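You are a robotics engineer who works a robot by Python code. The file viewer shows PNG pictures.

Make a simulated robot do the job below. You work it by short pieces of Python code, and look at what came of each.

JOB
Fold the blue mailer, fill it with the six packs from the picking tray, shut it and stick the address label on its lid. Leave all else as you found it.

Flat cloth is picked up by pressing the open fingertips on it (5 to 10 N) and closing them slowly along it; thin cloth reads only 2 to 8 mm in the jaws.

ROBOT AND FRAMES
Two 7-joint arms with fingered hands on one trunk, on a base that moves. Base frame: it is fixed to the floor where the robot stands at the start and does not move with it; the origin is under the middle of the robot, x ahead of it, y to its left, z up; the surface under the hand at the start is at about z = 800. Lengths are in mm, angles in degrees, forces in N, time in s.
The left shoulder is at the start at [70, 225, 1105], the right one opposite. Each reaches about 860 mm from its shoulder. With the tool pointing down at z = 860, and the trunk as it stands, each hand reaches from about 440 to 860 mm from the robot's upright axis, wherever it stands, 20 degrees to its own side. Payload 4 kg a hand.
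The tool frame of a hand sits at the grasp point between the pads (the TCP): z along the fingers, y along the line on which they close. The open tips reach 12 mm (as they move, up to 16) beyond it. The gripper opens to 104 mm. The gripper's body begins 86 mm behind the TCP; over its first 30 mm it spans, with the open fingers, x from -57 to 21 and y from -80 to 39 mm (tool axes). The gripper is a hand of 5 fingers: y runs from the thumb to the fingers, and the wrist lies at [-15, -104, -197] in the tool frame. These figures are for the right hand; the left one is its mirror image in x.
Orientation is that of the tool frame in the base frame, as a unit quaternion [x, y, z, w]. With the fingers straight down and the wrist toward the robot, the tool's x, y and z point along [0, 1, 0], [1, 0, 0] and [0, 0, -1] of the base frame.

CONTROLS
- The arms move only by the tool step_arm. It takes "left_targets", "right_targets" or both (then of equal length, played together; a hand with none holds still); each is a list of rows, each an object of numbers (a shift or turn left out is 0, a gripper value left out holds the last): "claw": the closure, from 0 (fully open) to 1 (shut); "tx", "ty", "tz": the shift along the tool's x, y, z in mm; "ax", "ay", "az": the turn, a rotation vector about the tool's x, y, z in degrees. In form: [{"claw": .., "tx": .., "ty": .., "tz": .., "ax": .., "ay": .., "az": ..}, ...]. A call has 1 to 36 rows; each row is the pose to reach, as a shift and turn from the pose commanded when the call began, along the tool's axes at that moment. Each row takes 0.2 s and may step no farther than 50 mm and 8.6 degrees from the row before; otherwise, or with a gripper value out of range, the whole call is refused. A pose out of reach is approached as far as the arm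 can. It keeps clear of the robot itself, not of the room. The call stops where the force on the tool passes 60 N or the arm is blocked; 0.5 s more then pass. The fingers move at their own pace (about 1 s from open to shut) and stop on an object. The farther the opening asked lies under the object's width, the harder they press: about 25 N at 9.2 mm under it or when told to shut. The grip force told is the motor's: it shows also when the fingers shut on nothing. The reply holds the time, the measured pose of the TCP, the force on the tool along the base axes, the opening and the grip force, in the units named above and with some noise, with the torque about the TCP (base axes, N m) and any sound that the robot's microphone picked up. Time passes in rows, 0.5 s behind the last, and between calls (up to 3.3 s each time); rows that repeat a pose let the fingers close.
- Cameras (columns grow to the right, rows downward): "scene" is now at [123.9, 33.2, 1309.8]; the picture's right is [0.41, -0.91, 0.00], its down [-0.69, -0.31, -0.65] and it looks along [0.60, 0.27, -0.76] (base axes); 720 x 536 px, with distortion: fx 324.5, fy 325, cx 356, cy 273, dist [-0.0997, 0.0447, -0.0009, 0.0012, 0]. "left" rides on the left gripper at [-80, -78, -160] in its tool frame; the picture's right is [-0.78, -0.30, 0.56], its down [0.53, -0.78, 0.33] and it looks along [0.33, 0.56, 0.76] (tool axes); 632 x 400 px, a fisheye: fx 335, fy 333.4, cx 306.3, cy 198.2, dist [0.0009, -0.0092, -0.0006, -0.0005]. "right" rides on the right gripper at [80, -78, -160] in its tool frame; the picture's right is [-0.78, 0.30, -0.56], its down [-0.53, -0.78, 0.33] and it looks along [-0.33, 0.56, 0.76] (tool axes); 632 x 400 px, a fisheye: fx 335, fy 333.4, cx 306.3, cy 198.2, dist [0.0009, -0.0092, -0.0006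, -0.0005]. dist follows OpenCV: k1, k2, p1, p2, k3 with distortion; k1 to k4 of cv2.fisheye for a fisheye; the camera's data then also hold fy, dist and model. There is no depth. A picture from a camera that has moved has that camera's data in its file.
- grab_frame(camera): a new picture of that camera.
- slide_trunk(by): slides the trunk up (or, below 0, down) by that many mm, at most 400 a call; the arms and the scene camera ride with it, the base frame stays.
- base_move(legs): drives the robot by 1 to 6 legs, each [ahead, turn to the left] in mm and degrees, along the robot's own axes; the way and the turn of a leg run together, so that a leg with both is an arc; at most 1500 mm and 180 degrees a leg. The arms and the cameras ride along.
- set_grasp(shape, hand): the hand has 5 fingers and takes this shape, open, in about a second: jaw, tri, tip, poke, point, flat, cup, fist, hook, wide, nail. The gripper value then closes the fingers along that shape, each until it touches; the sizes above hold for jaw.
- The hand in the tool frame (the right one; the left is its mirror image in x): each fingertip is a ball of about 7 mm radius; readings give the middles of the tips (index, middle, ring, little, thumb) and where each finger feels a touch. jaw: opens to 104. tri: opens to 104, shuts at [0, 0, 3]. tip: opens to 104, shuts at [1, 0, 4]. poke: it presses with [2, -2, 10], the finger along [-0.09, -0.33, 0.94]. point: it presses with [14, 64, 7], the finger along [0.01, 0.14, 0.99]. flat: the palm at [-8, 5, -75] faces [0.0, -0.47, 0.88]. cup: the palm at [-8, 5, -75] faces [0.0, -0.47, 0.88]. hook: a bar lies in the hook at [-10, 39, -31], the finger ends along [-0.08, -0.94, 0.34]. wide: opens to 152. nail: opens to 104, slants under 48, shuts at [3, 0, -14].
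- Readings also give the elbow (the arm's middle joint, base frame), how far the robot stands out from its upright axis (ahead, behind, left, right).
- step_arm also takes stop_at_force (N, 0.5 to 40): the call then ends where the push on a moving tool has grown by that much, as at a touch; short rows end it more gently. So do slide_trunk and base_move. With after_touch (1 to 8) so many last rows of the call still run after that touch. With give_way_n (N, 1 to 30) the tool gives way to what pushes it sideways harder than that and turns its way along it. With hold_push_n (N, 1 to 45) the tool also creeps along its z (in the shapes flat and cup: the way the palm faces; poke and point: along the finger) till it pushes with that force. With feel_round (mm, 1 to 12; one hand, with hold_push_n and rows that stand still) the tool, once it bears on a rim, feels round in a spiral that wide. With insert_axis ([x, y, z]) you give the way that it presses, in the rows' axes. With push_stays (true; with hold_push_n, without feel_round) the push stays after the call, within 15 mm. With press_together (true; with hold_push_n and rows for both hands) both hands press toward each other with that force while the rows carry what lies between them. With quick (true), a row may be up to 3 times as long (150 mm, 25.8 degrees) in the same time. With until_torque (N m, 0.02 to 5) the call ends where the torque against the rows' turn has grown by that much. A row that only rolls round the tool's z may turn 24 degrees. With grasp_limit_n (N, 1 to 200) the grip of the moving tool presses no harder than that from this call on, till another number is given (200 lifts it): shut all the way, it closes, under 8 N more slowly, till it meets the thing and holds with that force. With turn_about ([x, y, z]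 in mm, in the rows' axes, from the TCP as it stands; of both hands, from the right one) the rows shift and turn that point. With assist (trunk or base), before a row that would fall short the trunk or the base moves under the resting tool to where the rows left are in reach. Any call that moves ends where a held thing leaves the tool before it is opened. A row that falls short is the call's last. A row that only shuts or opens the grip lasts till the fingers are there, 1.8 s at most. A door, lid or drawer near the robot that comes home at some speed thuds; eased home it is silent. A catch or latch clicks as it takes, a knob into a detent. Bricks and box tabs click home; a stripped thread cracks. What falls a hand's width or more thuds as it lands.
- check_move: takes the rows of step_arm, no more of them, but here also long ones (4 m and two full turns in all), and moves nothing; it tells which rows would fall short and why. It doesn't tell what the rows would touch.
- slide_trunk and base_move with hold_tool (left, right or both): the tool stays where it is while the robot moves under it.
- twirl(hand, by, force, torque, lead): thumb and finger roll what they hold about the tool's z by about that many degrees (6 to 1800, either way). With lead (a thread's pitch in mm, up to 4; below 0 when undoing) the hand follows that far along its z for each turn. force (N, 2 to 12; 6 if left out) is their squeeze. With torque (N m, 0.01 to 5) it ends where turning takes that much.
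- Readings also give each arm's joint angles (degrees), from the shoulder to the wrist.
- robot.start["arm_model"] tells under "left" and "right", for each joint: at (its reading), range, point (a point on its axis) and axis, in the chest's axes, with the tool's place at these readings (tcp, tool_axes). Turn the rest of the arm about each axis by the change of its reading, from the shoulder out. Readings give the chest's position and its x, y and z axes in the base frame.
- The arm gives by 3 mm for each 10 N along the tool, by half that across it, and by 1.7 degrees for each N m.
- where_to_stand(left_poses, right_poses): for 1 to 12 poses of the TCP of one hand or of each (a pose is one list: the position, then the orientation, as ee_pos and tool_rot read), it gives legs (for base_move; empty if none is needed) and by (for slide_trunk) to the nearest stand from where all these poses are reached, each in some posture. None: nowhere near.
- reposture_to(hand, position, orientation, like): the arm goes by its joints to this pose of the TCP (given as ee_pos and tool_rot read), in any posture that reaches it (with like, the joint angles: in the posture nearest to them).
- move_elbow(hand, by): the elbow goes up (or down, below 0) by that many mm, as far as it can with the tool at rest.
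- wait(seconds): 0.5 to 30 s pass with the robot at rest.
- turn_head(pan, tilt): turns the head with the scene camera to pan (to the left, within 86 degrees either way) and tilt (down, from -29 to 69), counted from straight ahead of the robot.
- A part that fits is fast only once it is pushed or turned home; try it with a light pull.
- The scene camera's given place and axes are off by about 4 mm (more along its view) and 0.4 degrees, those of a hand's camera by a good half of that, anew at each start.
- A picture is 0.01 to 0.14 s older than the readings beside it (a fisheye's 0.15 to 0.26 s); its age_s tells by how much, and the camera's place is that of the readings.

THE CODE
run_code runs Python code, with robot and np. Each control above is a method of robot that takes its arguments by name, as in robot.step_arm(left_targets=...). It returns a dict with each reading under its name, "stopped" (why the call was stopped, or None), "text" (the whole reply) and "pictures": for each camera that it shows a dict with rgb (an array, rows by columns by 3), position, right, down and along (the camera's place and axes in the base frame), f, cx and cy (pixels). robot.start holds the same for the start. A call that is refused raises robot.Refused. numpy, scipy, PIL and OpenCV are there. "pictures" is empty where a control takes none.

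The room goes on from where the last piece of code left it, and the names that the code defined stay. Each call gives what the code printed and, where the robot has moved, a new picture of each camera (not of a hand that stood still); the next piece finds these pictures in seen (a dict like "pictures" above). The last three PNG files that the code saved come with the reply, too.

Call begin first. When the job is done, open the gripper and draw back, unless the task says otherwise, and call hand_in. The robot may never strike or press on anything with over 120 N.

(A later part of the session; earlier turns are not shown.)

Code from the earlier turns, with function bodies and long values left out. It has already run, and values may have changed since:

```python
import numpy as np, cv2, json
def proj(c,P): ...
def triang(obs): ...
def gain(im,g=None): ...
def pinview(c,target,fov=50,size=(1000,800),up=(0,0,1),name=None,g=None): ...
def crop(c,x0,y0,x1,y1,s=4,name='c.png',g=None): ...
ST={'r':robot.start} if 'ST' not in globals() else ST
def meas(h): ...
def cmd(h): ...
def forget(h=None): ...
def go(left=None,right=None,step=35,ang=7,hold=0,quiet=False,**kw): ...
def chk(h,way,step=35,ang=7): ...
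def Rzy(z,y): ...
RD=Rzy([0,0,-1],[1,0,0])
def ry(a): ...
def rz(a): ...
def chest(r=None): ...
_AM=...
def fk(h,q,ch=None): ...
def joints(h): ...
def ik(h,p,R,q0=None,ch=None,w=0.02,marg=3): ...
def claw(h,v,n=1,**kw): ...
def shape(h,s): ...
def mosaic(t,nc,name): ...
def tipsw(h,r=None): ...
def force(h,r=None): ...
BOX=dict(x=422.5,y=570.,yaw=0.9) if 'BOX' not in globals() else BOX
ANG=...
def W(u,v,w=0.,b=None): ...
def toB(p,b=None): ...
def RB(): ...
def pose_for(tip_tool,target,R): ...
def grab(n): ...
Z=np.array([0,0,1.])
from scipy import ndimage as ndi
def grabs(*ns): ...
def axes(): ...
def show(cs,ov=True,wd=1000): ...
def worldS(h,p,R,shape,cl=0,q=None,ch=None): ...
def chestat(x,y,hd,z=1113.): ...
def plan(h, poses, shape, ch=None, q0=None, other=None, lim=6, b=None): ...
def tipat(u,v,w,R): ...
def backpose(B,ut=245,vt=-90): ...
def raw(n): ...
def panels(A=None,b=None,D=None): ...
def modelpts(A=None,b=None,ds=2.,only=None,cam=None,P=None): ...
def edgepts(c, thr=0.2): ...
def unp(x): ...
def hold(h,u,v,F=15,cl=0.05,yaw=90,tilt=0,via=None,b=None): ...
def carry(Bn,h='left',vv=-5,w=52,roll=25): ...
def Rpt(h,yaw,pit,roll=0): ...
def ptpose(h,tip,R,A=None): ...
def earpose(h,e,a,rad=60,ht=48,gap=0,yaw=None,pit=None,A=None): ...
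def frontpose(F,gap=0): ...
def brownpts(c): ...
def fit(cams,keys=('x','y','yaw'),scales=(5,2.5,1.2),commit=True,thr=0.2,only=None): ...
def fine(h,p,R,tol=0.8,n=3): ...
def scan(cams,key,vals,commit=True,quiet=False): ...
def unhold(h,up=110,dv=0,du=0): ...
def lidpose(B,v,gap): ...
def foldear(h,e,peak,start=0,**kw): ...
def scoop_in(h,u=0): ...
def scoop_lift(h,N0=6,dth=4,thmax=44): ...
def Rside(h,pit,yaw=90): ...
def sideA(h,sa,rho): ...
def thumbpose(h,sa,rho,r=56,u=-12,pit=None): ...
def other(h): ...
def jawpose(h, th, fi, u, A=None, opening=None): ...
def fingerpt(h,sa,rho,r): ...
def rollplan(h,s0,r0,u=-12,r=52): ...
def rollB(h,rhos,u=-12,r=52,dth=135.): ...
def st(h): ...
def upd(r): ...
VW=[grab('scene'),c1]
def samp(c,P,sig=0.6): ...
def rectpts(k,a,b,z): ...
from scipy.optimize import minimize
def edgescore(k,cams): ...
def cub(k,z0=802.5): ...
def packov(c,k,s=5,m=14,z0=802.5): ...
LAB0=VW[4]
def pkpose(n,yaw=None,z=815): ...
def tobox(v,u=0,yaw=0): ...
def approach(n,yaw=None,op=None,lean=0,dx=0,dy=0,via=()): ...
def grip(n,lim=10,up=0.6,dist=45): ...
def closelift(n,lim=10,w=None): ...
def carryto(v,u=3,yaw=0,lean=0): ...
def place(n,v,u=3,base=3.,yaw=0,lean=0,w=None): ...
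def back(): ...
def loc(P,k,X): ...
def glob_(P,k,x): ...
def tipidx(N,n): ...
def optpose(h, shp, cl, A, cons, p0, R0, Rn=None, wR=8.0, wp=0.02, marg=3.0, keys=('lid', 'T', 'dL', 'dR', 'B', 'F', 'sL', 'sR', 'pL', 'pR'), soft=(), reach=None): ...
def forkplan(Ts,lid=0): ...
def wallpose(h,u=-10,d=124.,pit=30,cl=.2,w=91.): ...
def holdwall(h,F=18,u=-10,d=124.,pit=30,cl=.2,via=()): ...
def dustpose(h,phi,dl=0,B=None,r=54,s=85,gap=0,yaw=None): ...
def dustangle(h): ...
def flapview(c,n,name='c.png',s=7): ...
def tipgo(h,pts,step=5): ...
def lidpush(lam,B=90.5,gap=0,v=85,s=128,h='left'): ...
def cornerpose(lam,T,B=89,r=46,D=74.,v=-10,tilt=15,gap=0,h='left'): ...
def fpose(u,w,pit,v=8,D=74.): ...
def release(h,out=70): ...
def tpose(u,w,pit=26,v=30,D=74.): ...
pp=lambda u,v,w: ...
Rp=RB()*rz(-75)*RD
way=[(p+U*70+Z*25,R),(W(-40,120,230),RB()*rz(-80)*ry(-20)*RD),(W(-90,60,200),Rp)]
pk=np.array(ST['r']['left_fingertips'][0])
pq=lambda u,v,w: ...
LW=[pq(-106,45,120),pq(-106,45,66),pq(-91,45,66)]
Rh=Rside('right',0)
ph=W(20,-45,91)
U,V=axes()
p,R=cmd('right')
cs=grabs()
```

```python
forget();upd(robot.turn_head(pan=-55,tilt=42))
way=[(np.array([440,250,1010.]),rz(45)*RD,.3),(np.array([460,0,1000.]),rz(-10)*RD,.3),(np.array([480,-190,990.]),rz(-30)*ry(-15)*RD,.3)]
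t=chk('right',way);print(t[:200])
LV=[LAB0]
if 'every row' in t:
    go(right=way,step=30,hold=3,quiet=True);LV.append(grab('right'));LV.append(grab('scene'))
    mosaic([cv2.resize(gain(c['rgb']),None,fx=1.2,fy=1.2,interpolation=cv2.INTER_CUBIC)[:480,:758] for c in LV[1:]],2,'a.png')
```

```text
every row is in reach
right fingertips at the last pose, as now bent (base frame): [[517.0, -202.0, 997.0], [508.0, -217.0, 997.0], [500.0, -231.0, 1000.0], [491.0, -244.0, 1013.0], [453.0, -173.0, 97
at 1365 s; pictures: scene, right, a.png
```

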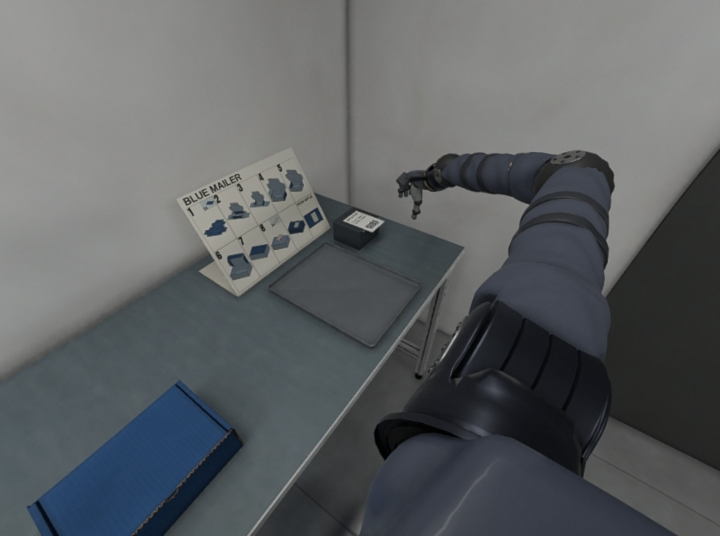

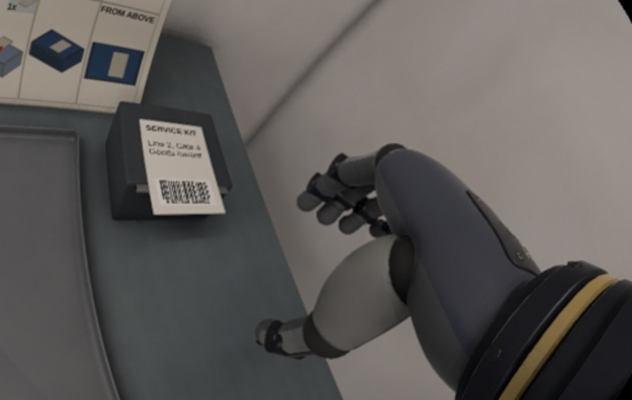

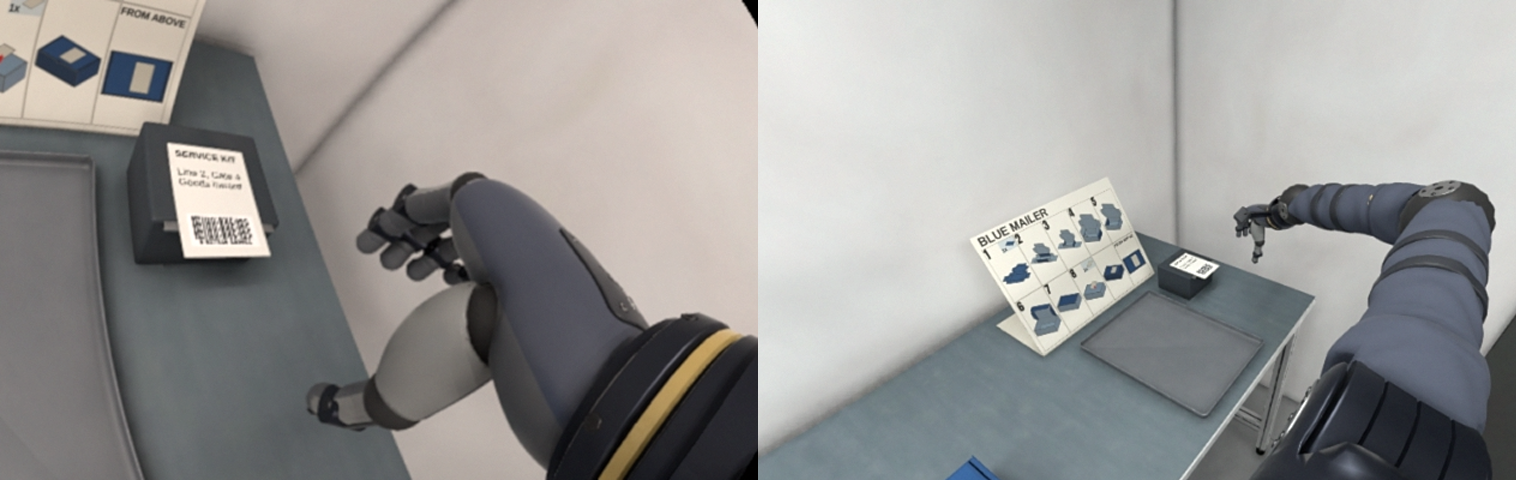

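```python
way=[(np.array([520,-130,915.]),rz(-25)*ry(-25)*RD,.3)]
t=chk('right',way);print(t[:100]);plan('right',way,'jaw')
if 'every row' in t:
    go(right=way,step=20,hold=3,quiet=True);LV.append(grab('right'))
def whitequad(c,ctr,rad=75):
    g=c['rgb'].astype(np.float32).mean(2);uv=proj(c,[ctr])[0];rp=rad*c['f']/np.linalg.norm(np.asarray(ctr)-c['position'])
    Y,X=np.mgrid[:g.shape[0],:g.shape[1]];near=np.hypot(X-uv[0],Y-uv[1])<rp*1.2
    hi=np.percentile(g[near],97);m=(g>hi*.68)&near;lab,n=ndi.label(m);sz=ndi.sum(m,lab,range(1,n+1));m=ndi.binary_fill_holes(lab==1+np.argmax(sz))
    cn=cv2.findContours(m.astype(np.uint8),cv2.RETR_EXTERNAL,cv2.CHAIN_APPROX_NONE)[0][0][:,0].astype(float)
    return cn
mosaic([pinview(c,[630,-165,875],fov=np.degrees(2*np.arctan(120/np.linalg.norm(np.array([630,-165,875])-c['position']))),size=(700,520))['rgb'] for c in LV],2,'a.png')
```

```text
every row is in reach
right fingertips at the last pose, as now bent (base frame): [[562.0, -142.0, 
[520, -130, 915] [72, 88, -108, 69, 161, 10, -52]
at 1367 s; pictures: scene, right, a.png
```

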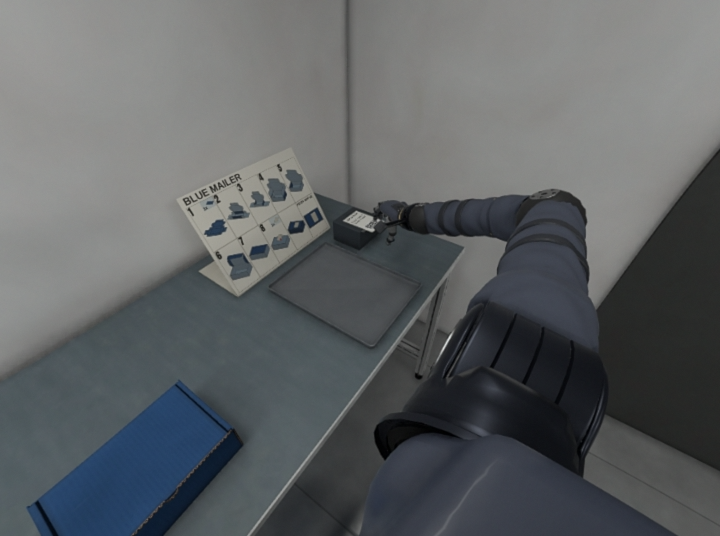

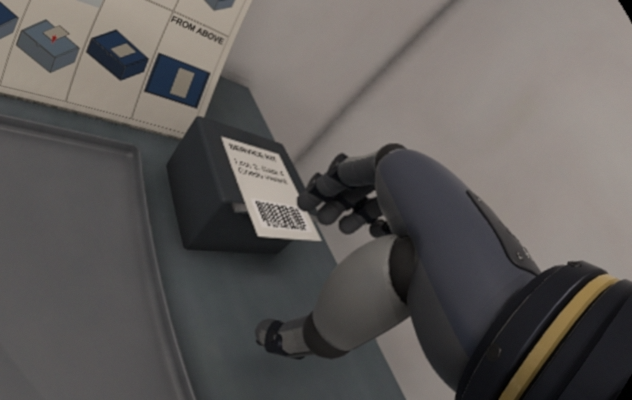

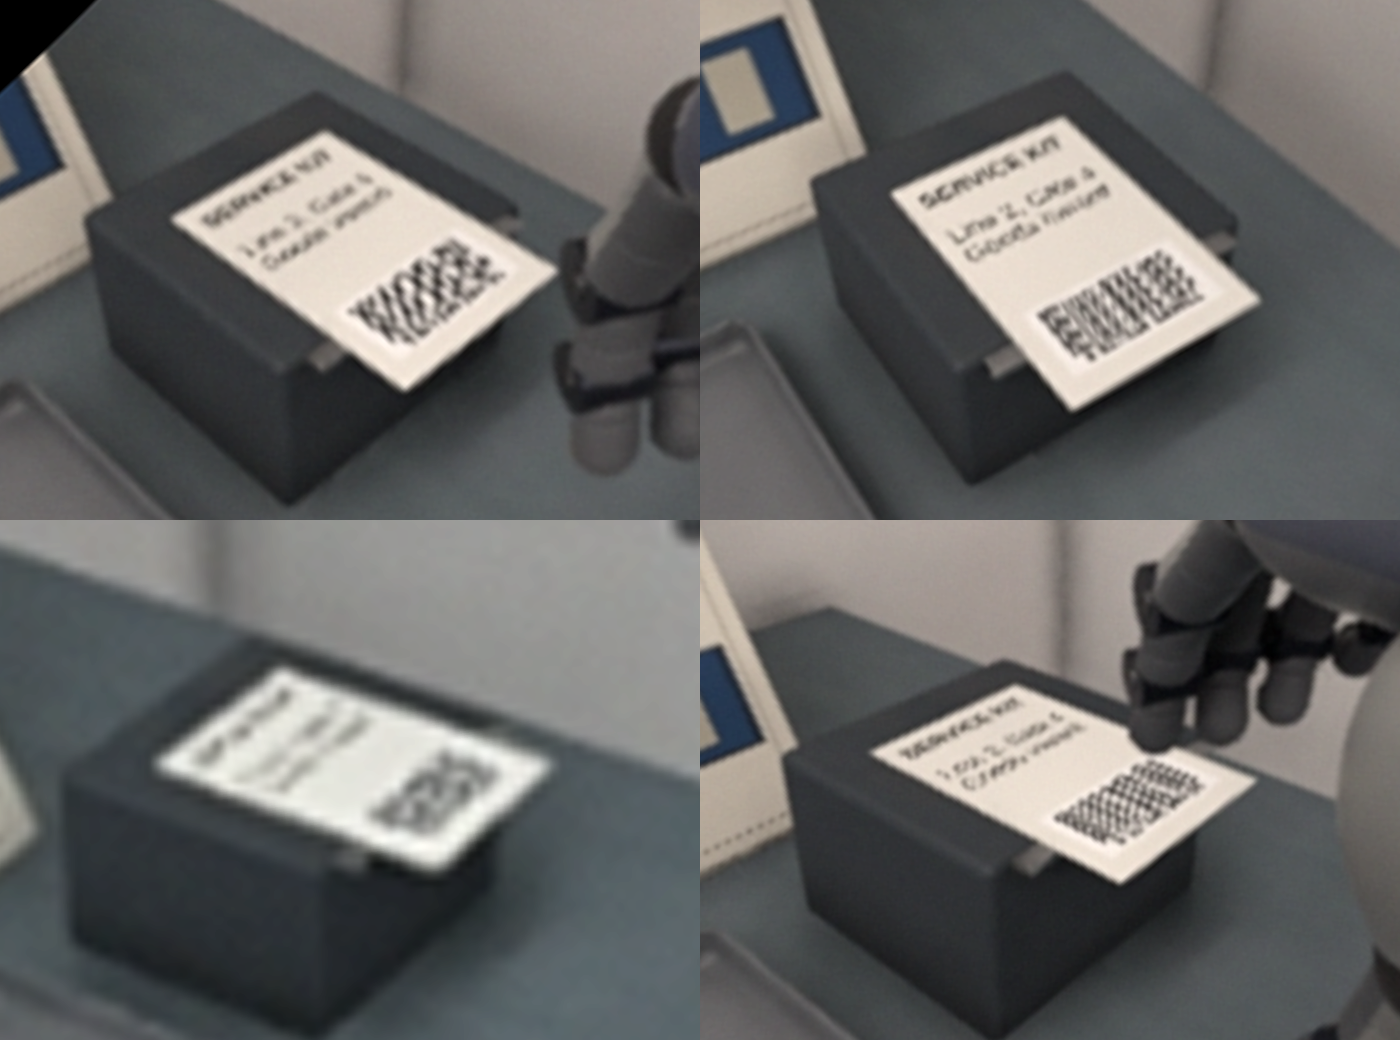

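```python
p,R=cmd('right');go(right=[(p+[-40,20,70],R)],step=20,quiet=True)
PV=[pinview(c,[630,-165,875],fov=np.degrees(2*np.arctan(120/np.linalg.norm(np.array([630,-165,875])-c['position']))),size=(700,520)) for c in LV]
off=np.array([[0,0],[700,0],[0,520],[700,520]])
pts={'farL':[(171,216),(891,191),(153,767),(869,751)],'farR':[(326,130),(1064,116),(279,667),(1017,684)],
 'nearR':[(559,270),(1261,299),(555,766),(1258,779)],'nearL':[(405,390),(1073,411),(443,874),(1120,884)],
 'dTopNL':[(287,372),(967,372),(330,872),(999,872)],'dBotNL':[(290,505),(974,484),None,(998,1038)],'dTopFL':[(86,220),(811,182),(66,772),(785,757)],
 'dTopFR':[(318,91),(1068,69),(248,634),(1005,660)],'dTopNR':[(518,213),(1239,218),None,None],'barL':[(318,370),(993,376),None,(1030,876)],'barL0':[(306,358),(984,360),None,(1013,862)]}
LP={}
for k,v in pts.items():
    X,e=triang([(PV[i],np.array(a,float)-off[i]) for i,a in enumerate(v) if a is not None]);LP[k]=X;print(k,X,np.round(e,1))
ax=(LP['farL']+LP['farR']-LP['nearL']-LP['nearR'])/2;print('len',np.linalg.norm(ax),'yaw',np.degrees(np.arctan2(ax[1],ax[0])),'w',np.linalg.norm(LP['nearL']-LP['nearR']),np.linalg.norm(LP['farL']-LP['farR']))
ne=(LP['nearL']+LP['nearR'])/2;a=ax/np.linalg.norm(ax);print({k:round(float((LP[k]-ne)@a),1) for k in LP})
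```

```text
farL [ 688.2 -127.9  873.8] [0.7 1.4 1.6 1.9]
farR [ 698.8 -204.2  874.4] [1.6 2.4 2.9 0.7]
nearR [ 584.1 -219.9  874.6] [1.1 1.5 1.4 2.1]
nearL [ 572.4 -144.2  874.1] [3.2 1.1 5.2 3.8]
dTopNL [ 600.1 -120.6  873.9] [4.5 2.5 2.8 2.1]
dBotNL [ 602.6 -119.6  803. ] [2.7 2.8 2.1]
dTopFL [ 705.  -102.8  874.4] [2.8 1.  4.  1.3]
dTopFR [ 732.2 -223.1  868.1] [1.8 1.3 1.9 2. ]
dTopNR [ 634.  -248.9  853.3] [3.  3.1]
barL [ 596.5 -128.7  871.8] [2.7 1.  2.1]
barL0 [ 602.6 -127.9  873.2] [0.6 1.4 0.8]
len 116.36343101609889 yaw 7.896477481792467 w 76.55063791610725 77.01181927161856
{'farL': 116.4, 'farR': 116.4, 'nearR': 0.6, 'nearL': -0.6, 'dTopNL': 30.1, 'dBotNL': 32.9, 'dTopFL': 136.4, 'dTopFR': 146.8, 'dTopNR': 46.1, 'barL': 25.4, 'barL0': 31.6}
at 1368 s; pictures: scene, right
```

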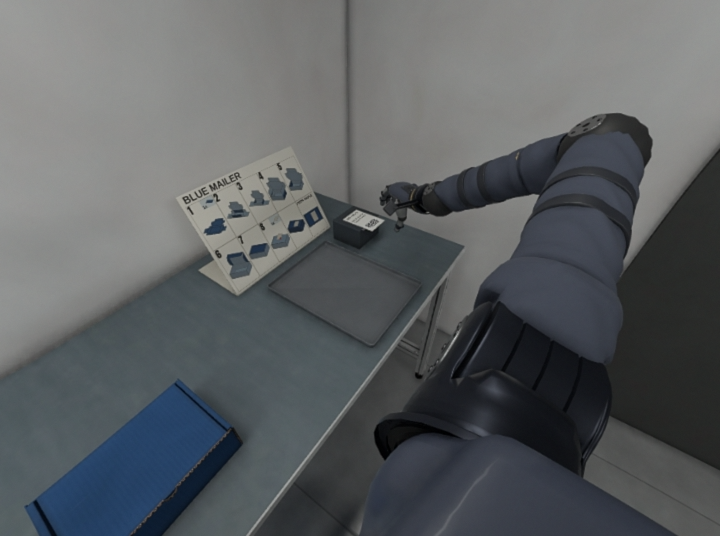

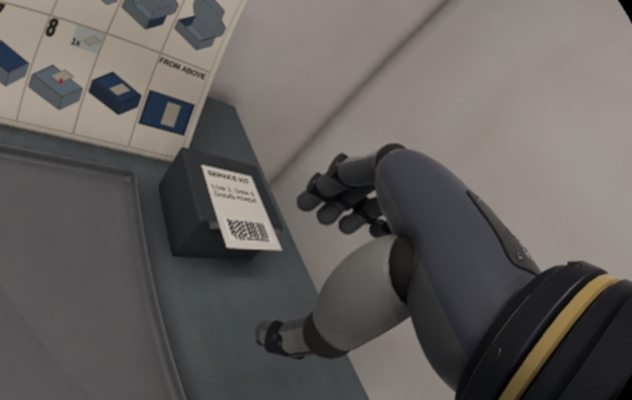

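```python
s0=np.array([707,275,798.]);s1=np.array([772,-148,790.]);s2=np.array([871,299,1050.]);s3=np.array([950,-137,1048.])
def sheetview(c,a0=.55,a1=1.02,b0=-.03,b1=.5,S=4):
    Wd=int((a1-a0)*430*S);H=int((b1-b0)*305*S);a,b=np.meshgrid(np.linspace(a0,a1,Wd),np.linspace(b1,b0,H))
    P=(1-b)[...,None]*(s0+(s1-s0)*a[...,None])+b[...,None]*(s2+(s3-s2)*a[...,None])
    uv=proj(c,P).reshape(H,Wd,2).astype(np.float32);return gain(cv2.remap(c['rgb'],uv[...,0],uv[...,1],cv2.INTER_CUBIC))
mosaic([sheetview(VW[3]),sheetview(LV[3])],2,'a.png')
LA=np.array([np.cos(np.radians(7.9)),np.sin(np.radians(7.9)),0]);LN=np.array([578.3,-182.,874.2])
Rl=Rzy(LA,-Z);pl=LN+LA*9
rng=np.random.default_rng(0);rg=_AM['right'][5]
def sols(h,p,R,ch,n=14):
    out=[];rg=_AM[h][5]
    for i in range(n):
        q,e=ik(h,p,R,q0=rng.uniform(rg[:,0],rg[:,1])*.6+.4*rg.mean(1),ch=ch,w=.002)
        if e<1: out.append((np.minimum(q-rg[:,0],rg[:,1]-q).min(),np.round(q).astype(int).tolist(),int(fk(h,q,ch)[2][3][2])))
    return sorted(out,reverse=True)[:4]
for b in ((-66,156,0,1150),(-66,250,0,1150),(-100,100,8,1150)):
    print(b);[print('   ',s) for s in sols('right',pl,Rl,chestat(*b))]
U,V=axes();Rq=Rzy(U*np.cos(.35)-Z*np.sin(.35),-Z)
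for b in ((-180,600,8,1150),(-160,750,8,1150)):
    print('box',b);[print('   ',s) for s in sols('right',W(-45,-19,115),Rq,chestat(*b))]
```

```text
(-66, 156, 0, 1150)
    (np.float64(43.42322111194137), [65, 65, -88, 101, 26, -32, -117], 1082)
    (np.float64(43.42286791911782), [54, 64, -74, 101, 29, -35, -125], 1058)
    (np.float64(38.193007305256), [42, 61, -58, 101, 31, -38, -134], 1028)
    (np.float64(17.95655779565888), [23, 50, -29, 101, -146, 47, 26], 956)
(-66, 250, 0, 1150)
    (np.float64(36.78243582496444), [24, 61, -30, 92, -127, 35, 14], 1002)
    (np.float64(36.77378745350562), [28, 64, -38, 92, -127, 32, 18], 1020)
    (np.float64(36.767542338587134), [23, 61, -30, 92, -127, 35, 13], 1001)
    (np.float64(36.51475932165813), [21, 59, -25, 92, -127, 37, 10], 988)
(-100, 100, 8, 1150)
    (np.float64(41.63575511818435), [67, 67, -92, 102, 21, -37, -106], 1091)
    (np.float64(41.6353486369682), [50, 66, -70, 102, 24, -40, -117], 1057)
    (np.float64(13.99253609852688), [24, -9, 33, 102, 9, -73, 144], 857)
    (np.float64(11.397752648880981), [19, 50, -24, 102, -153, 50, 33], 951)
box (-180, 600, 8, 1150)
    (np.float64(26.572264368770618), [78, 31, -90, 117, -135, 87, 86], 1086)
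    (np.float64(26.57118791699712), [90, 29, -103, 117, -130, 79, 94], 1146)
    (np.float64(26.54120806870867), [105, 24, -119, 117, 56, -67, -77], 1217)
    (np.float64(26.540577719997458), [89, 30, -102, 117, 50, -79, -87], 1141)
box (-160, 750, 8, 1150)
    (np.float64(10.940015030684549), [37, 51, -44, 133, -143, 93, 57], 982)
    (np.float64(10.939891800308175), [49, 57, -59, 133, -139, 87, 65], 1029)
    (np.float64(10.939629864288065), [63, 60, -75, 133, -137, 81, 71], 1071)
    (np.float64(10.938811715367649), [84, 60, -98, 133, -134, 74, 79], 1127)
at 1368 s; pictures: a.png
```

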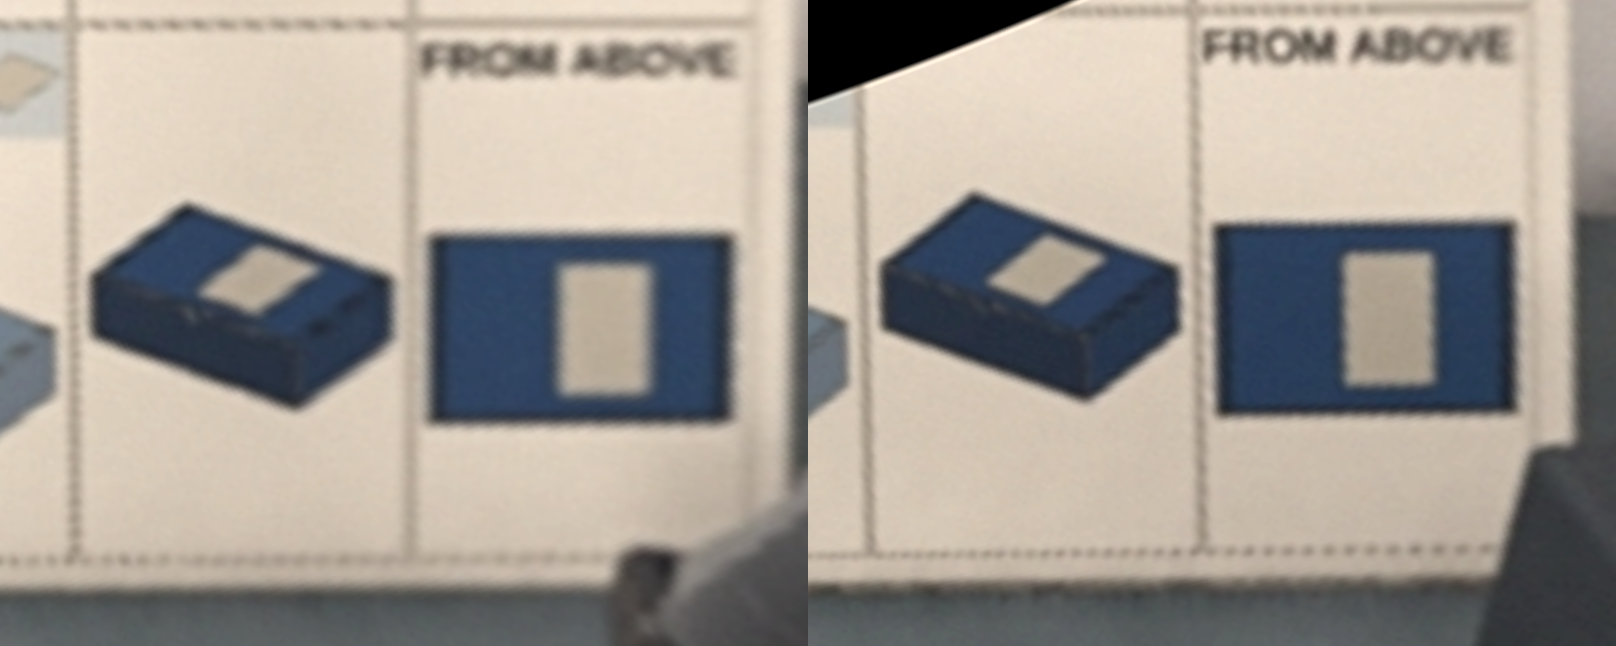

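```python
way=[(np.array([440,60,1050.]),rz(0)*RD,.6),(np.array([380,330,1060.]),rz(30)*ry(-20)*RD,.6)]
t=chk('right',way);print(t[:60])
if 'every row' in t:
    r=go(right=way,step=30,quiet=True)
    print(joints('right'),r['right_elbow'],r['left_elbow'],meas('left')[0],[l for l in r['text'].split('\n') if l.startswith(('stands','robot x'))])
```

```text
every row is in reach
right fingertips at the last pose, as 
[  3.7 125.5 -27.7 143.2 -16.  -16.4 124.2] [76.4, 70.1, 1414.9] [8.9, 1064.6, 1050.9] [343.8 844.5 990.1] ['robot x, y, heading: [-66.2, 555.8, 8.0]', 'stands out: [507.0, 270.0, 572.0, 580.0]']
at 1372 s; pictures: scene, right
```

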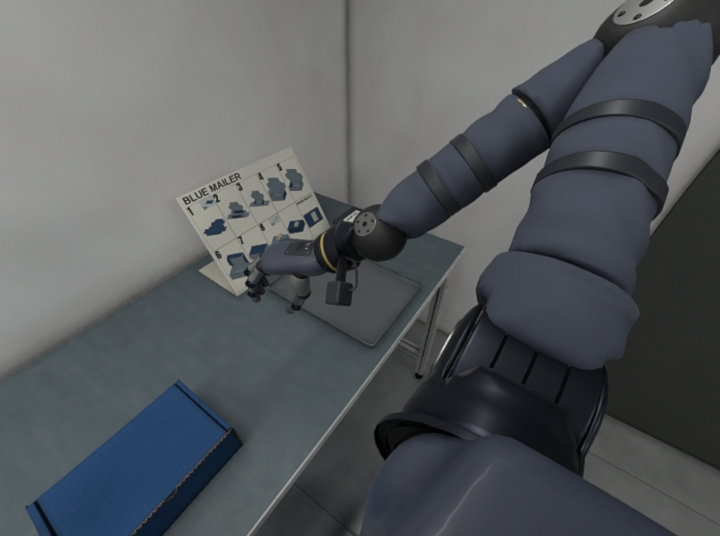

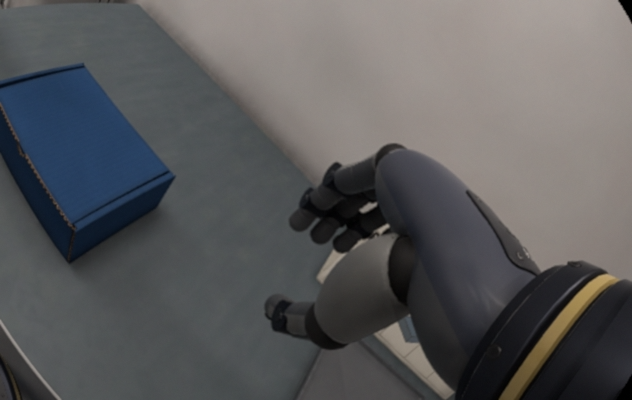

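```python
upd(robot.turn_head(pan=0,tilt=45))
r=upd(robot.base_move(legs=[[0,-98],[360,0],[0,90]]));forget();print(r['stopped'],r['robot x, y, heading'])
r=upd(robot.wait(seconds=2));print(r['robot x, y, heading'],meas('right')[0],meas('left')[0])
pp=LN-LA*110+Z*170
print(sols('right',pp,Rl,chest()))
```

```text
None [-74.2, 189.7, -1.5]
[-74.2, 189.7, -1.6] [ 331.  -103.6 1063.8] [379.5 410.  990. ]
[(np.float64(21.692791891569073), [66, 87, -82, 122, -139, 34, 51], 1217), (np.float64(21.692737098831415), [56, 87, -71, 122, -138, 35, 50], 1214), (np.float64(21.692689798894563), [46, 87, -61, 122, -138, 35, 49], 1211), (np.float64(21.692641673539455), [49, 87, -64, 122, -138, 35, 49], 1212)]
at 1386 s; pictures: scene, right, left
```

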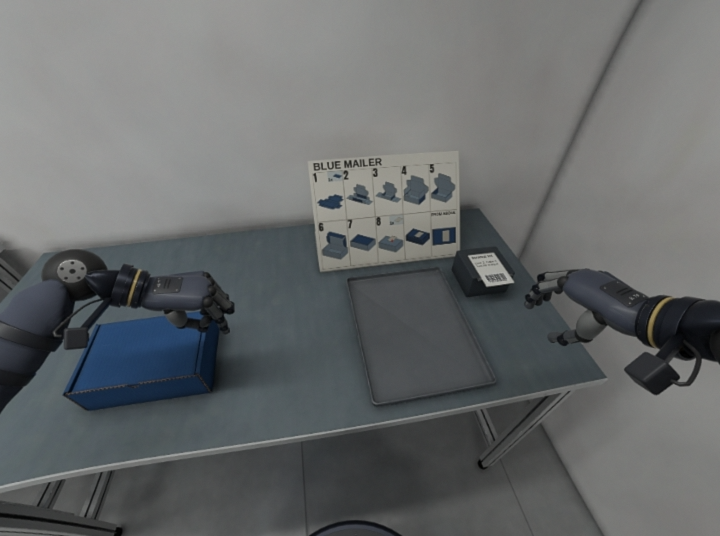

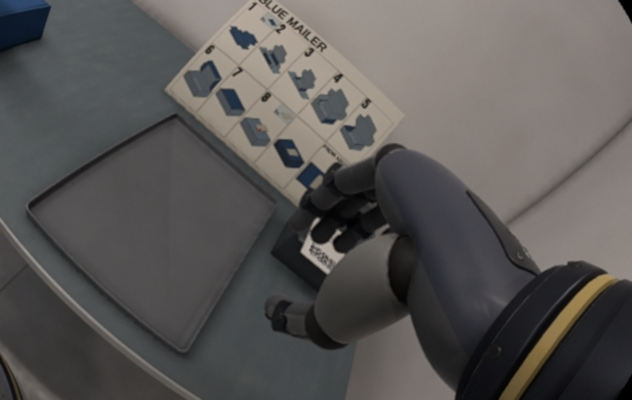

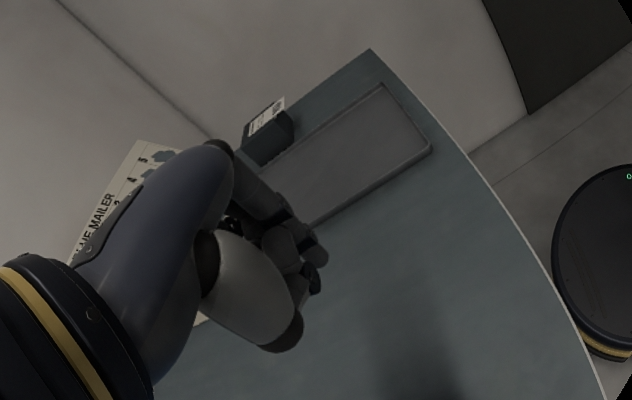

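```python
q,e=ik('right',pp,Rl,q0=[50,75,-70,115,35,-35,-125]);print(q,e)
r=upd(robot.reposture_to(hand='right',position=pp.tolist(),orientation=Rl.as_quat().tolist(),like=q.tolist()));forget();print(r['stopped'],joints('right'),meas('right')[0])
shape('right','tri');claw('right',.7,n=2)
upd(robot.turn_head(pan=-28,tilt=45))
way=[(LN-LA*75+Z*60,Rl)];plan('right',way+[(pl,Rl)],'tri');print(chk('right',way+[(pl,Rl)])[:50])
```

```text
[  52.8   87.   -67.7  122.3   41.9  -34.8 -130.2] 0.004430080863724059
None [  35.6   86.6  -50.8  122.3   41.2  -34.7 -130.6] [ 468.4 -197.8 1044.4]
[504, -192, 934] [28, 71, -53, 108, 26, -30, -128]  
[587, -181, 874] [38, 55, -60, 84, 31, -25, -139]  table:mid1=3 table:mid2=1 table:mid3=1
every row is in reach
right fingertips at the last
at 1396 s; pictures: scene, right
```

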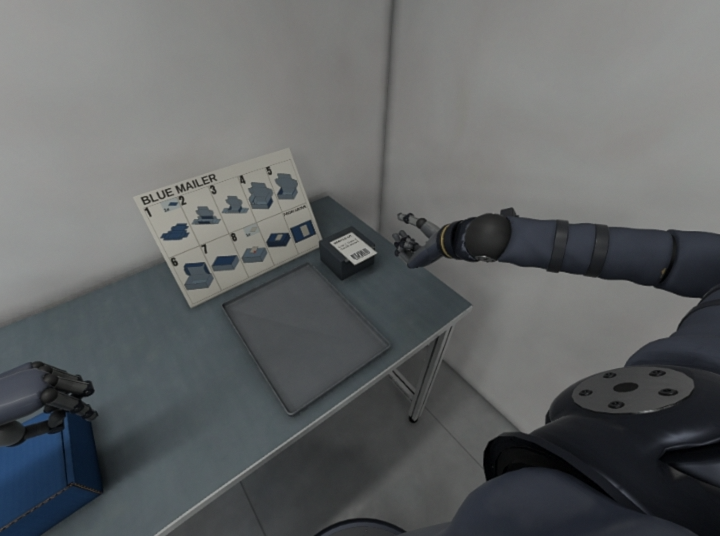

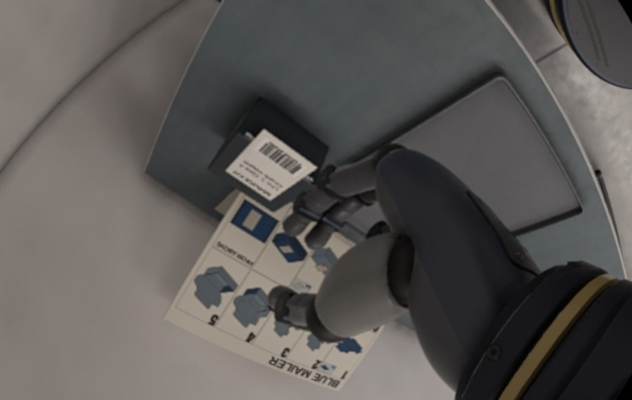

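```python
ca=grab('right')
go(right=way,step=20,hold=3,quiet=True)
cb=grab('right');cs_=grab('scene')
ctr=LN+LA*58.2;LB=dict(x=ctr[0],y=ctr[1],z=874.2,ang=7.9,L=116.4,W=76.8)
def fitrect(k,cams,ks=('x','y','ang'),span=6):
    best=None
    for dx in np.arange(-span,span+.1,2):
        for dy in np.arange(-span,span+.1,2):
            s=edgescore({**k,'x':k['x']+dx,'y':k['y']+dy},cams)
            if best is None or s>best[0]: best=(s,dx,dy)
    k={**k,'x':k['x']+best[1],'y':k['y']+best[2]};x0=np.array([k[j] for j in ks],float)
    r=minimize(lambda x:-edgescore({**k,**dict(zip(ks,x))},cams),x0,method='Nelder-Mead',options=dict(initial_simplex=x0+np.vstack([np.zeros(len(ks)),np.eye(len(ks))]),xatol=.03,fatol=.05))
    return {**k,**{j:round(float(v),1) for j,v in zip(ks,r.x)}}
for c in (ca,cb,cs_): print(fitrect(LB,[c],span=12))
L2=fitrect(LB,[ca,cb,cs_],span=12);L2=fitrect(L2,[ca,cb,cs_],ks=('x','y','ang','z'),span=0);print(L2)
mosaic([cv2.resize(packov(c,L2,m=20,z0=L2['z']),None,fx=2,fy=2) for c in (ca,cb,cs_)],3,'a.png')
```

```text
{'x': 637.7, 'y': -172.8, 'z': 874.2, 'ang': 8.1, 'L': 116.4, 'W': 76.8}
{'x': 638.9, 'y': -171.3, 'z': 874.2, 'ang': 8.1, 'L': 116.4, 'W': 76.8}
{'x': 636.4, 'y': -174.1, 'z': 874.2, 'ang': 8.4, 'L': 116.4, 'W': 76.8}
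{'x': 634.7, 'y': -173.4, 'z': 876.5, 'ang': 8.1, 'L': 116.4, 'W': 76.8}
at 1398 s; pictures: scene, right, a.png
```

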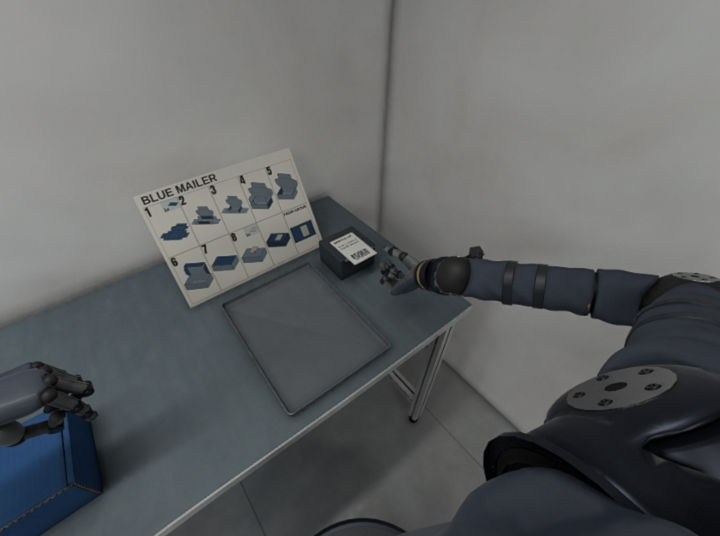

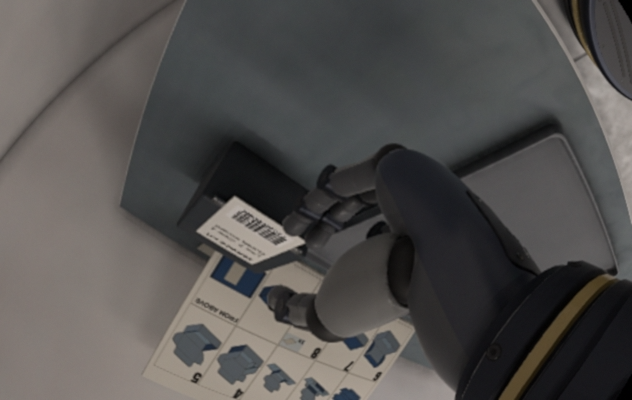

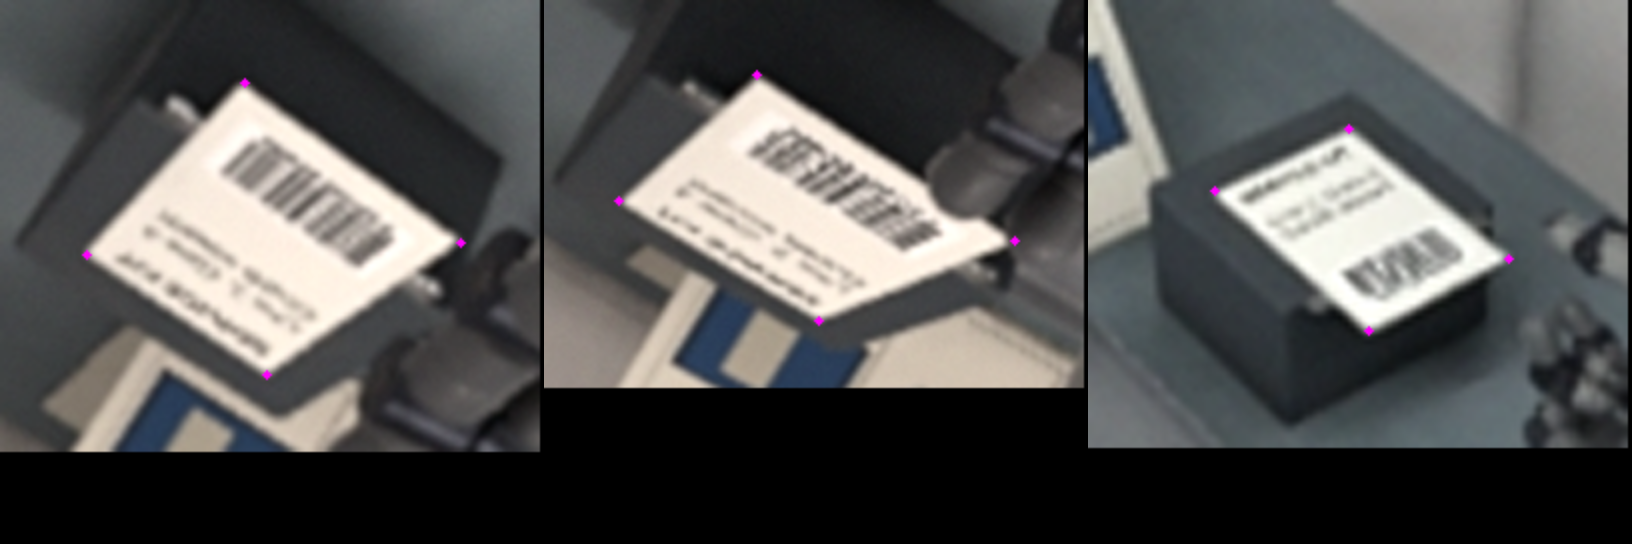

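```python
LB.update(x=635.7,y=-173.3,z=875.5,ang=8.1);LA=rz(8.1).apply([1,0,0]);LN=np.array([LB['x'],LB['y'],LB['z']])-LA*58.2
Rl=Rzy(LA,-Z);pl=LN+LA*8.5
plan('right',[(pl-LA*45,Rl,.72),(pl,Rl,.72)],'tri',lim=25)
go(right=[(pl-LA*60+Z*15,Rl),(pl-LA*35,Rl)],step=12,hold=3,quiet=True);print(fine('right',pl-LA*35,Rl),np.degrees((meas('right')[1]*Rl.inv()).as_rotvec()))
p,R=cmd('right');r=go(right=[(p+LA*35,R)],step=5,hold=3,stop_at_force=2,quiet=True);print(fine('right',pl,Rl,n=2))
T_=tipsw('right')[[0,1,4]]-LN;print(np.c_[T_@LA,T_@np.cross(Z,LA),T_[:,2]],force('right'))
c=grab('right');s_=grab('scene')
mosaic([cv2.resize(packov(c,LB,m=40,z0=LB['z']),None,fx=2.5,fy=2.5) for c in (c,s_)],2,'a.png')
```

```text
[542, -187, 876] [31, 61, -57, 94, 23, -25, -131]  table:mid1=20 table:mid2=20
[586, -180, 876] [39, 55, -62, 85, 30, -24, -138]  table:mid1=20 table:mid2=20
[-0.2 -0.2  0.8] [-0.1 -0.  -0.4]
[-1.1 -1.  -0.5]
[[ 13.6  -9.1 -22.3]
 [ 14.1  10.2 -22.9]
 [ 13.    1.   24.1]] [ 0.2 -0.3 -0.3]
at 1406 s; pictures: scene, right, a.png
```

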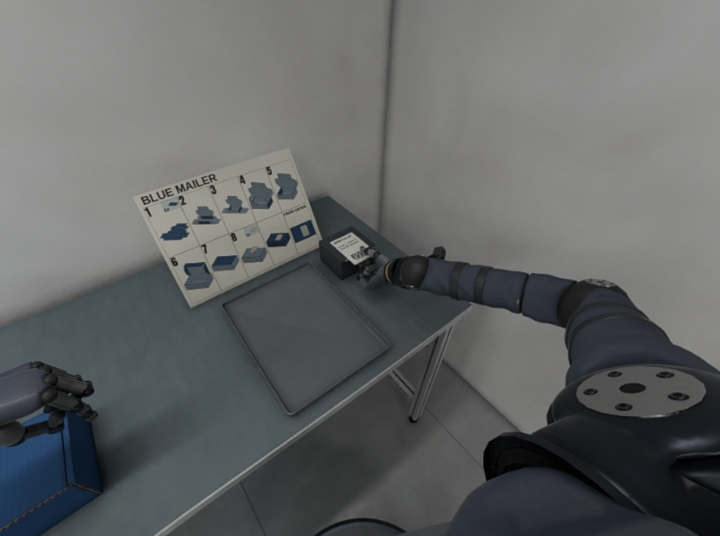

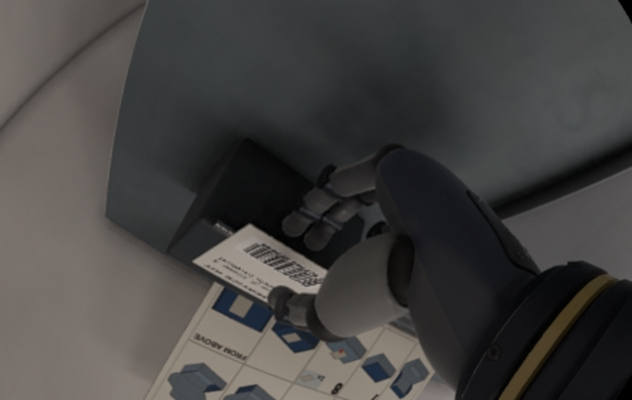

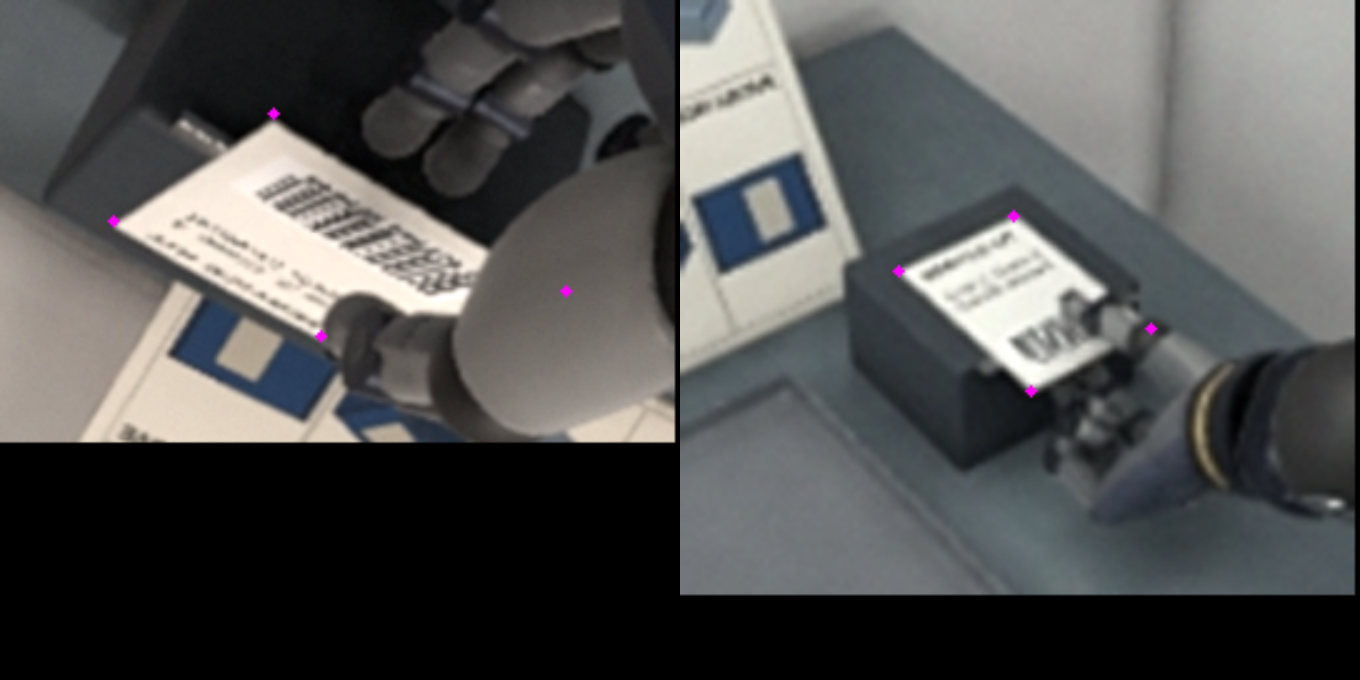

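```python
def lst():
    r=ST['r'];T_=tipsw('right')[[0,1,4]]-LN;print(np.c_[T_@LA,T_@np.cross(Z,LA),T_[:,2]].ravel(),'F',force('right'),'T',r['right_ft_torque'],'w',r['right_gripper_width'],'g',r['right_gripper_force'],r.get('right_touch'),r['stopped'])
claw('right',.86,n=3,grasp_limit_n=14);lst()
claw('right',.93,n=3);lst()
claw('right',1,n=5);lst()
c=grab('right');crop(c,150,120,420,360,4,'a.png')
```

```text
[ 13.9  -7.4 -13.6  13.4   9.3 -13.8  12.7   0.5  15.8] F [-0.1  0.1 -0.1] T [0.0, -0.01, 0.01] w 14.6 g 0.0 None None
[12.5 -7.  -7.2 12.7 10.8 -7.6 11.5  0.5  7. ] F [ 0.  -0.1  0.1] T [0.0, -0.03, -0.03] w 4.4 g 1.6 [[8.3, 1.6, 3.4], None, None, None, [0.6, -0.3, 1.8]] None
[13.2 -7.2 -5.7 13.5  9.7 -5.8 11.7  0.9  4.9] F [0.1 0.  0.2] T [-0.01, 0.03, -0.01] w 1.8 g 14.5 [[7.4, 1.5, 3.3], [-8.2, 1.7, 3.0], None, None, [-0.1, 0.4, 2.2]] None
at 1411 s; pictures: scene, right, a.png
```

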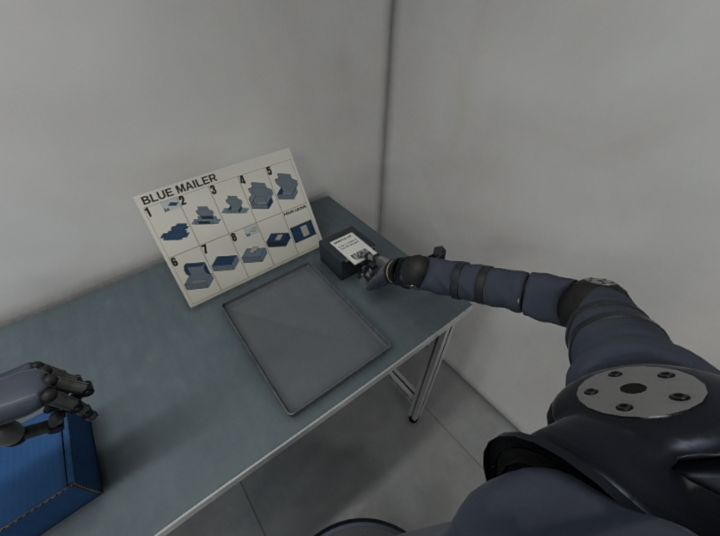

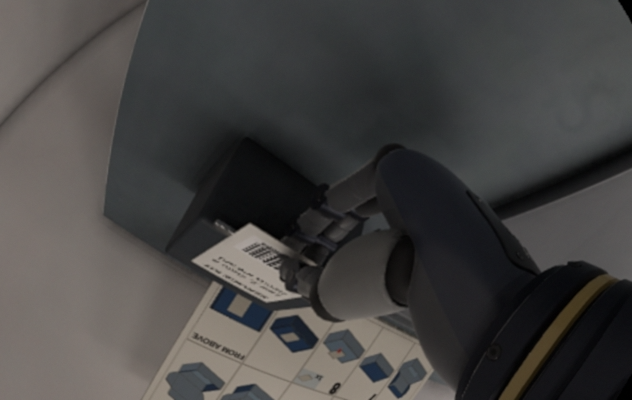

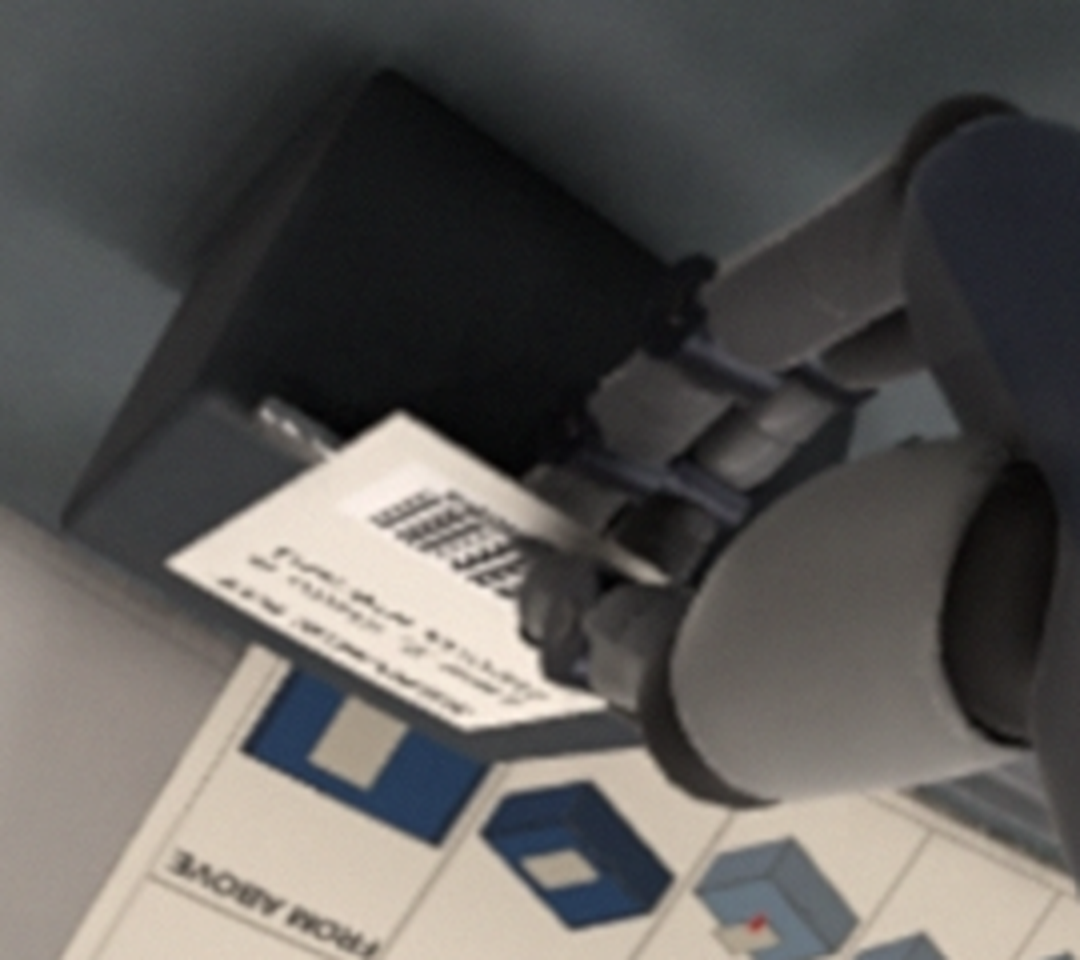

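```python
for i in range(5):
    p,R=cmd('right');r=go(right=[(p-LA*2+Z*0.8,R)],step=2.5,hold=3,quiet=True);lst()
    if np.linalg.norm(force('right'))>6 or r['stopped']: break
c=grab('right');crop(c,150,120,420,360,4,'a.png')
```

```text
[11.1 -7.1 -3.4 11.4  9.8 -3.5  9.6  1.   7.2] F [-0.4  0.1  0.5] T [-0.01, -0.02, -0.02] w 1.7 g 14.0 [[7.9, 0.6, 2.9], [-9.0, 1.2, 2.9], None, None, [-0.1, 0.0, 1.9]] None
[ 9.  -8.4 -4.2  7.8 10.8 -3.3  6.9  1.4  6.8] F [ 0.1  0.  -0.1] T [0.02, 0.02, 0.01] w 1.7 g 13.8 [[8.7, 1.0, 3.2], [-10.3, 1.5, 2.3], None, None, [-0.1, 0.1, 1.9]] None
[ 7.2 -8.6 -2.3  6.  10.6 -1.4  5.   1.2  8.7] F [-0.1  0.   0.2] T [-0.01, -0.01, -0.06] w 1.7 g 14.4 [[9.5, 1.1, 3.1], [-10.0, 1.3, 1.5], None, None, [-0.2, -0.1, 2.0]] None
[ 5.  -9.9 -2.1  3.8  9.3 -1.2  2.8 -0.1  8.9] F [-0.1 -0.1  0.1] T [-0.01, 0.0, -0.01] w 1.7 g 14.1 [[9.2, 1.5, 3.9], [-9.6, 1.2, 2.3], None, None, [-0.7, 0.2, 1.5]] None
[ 2.6 -8.6 -0.1  1.4 10.6  0.8  0.5  1.2 10.9] F [-0.4  0.   0.4] T [0.01, 0.01, 0.01] w 1.7 g 14.3 [[8.6, 1.0, 2.8], [-10.5, 1.0, 2.1], None, None, [-0.4, -0.6, 2.0]] None
at 1415 s; pictures: scene, right, a.png
```

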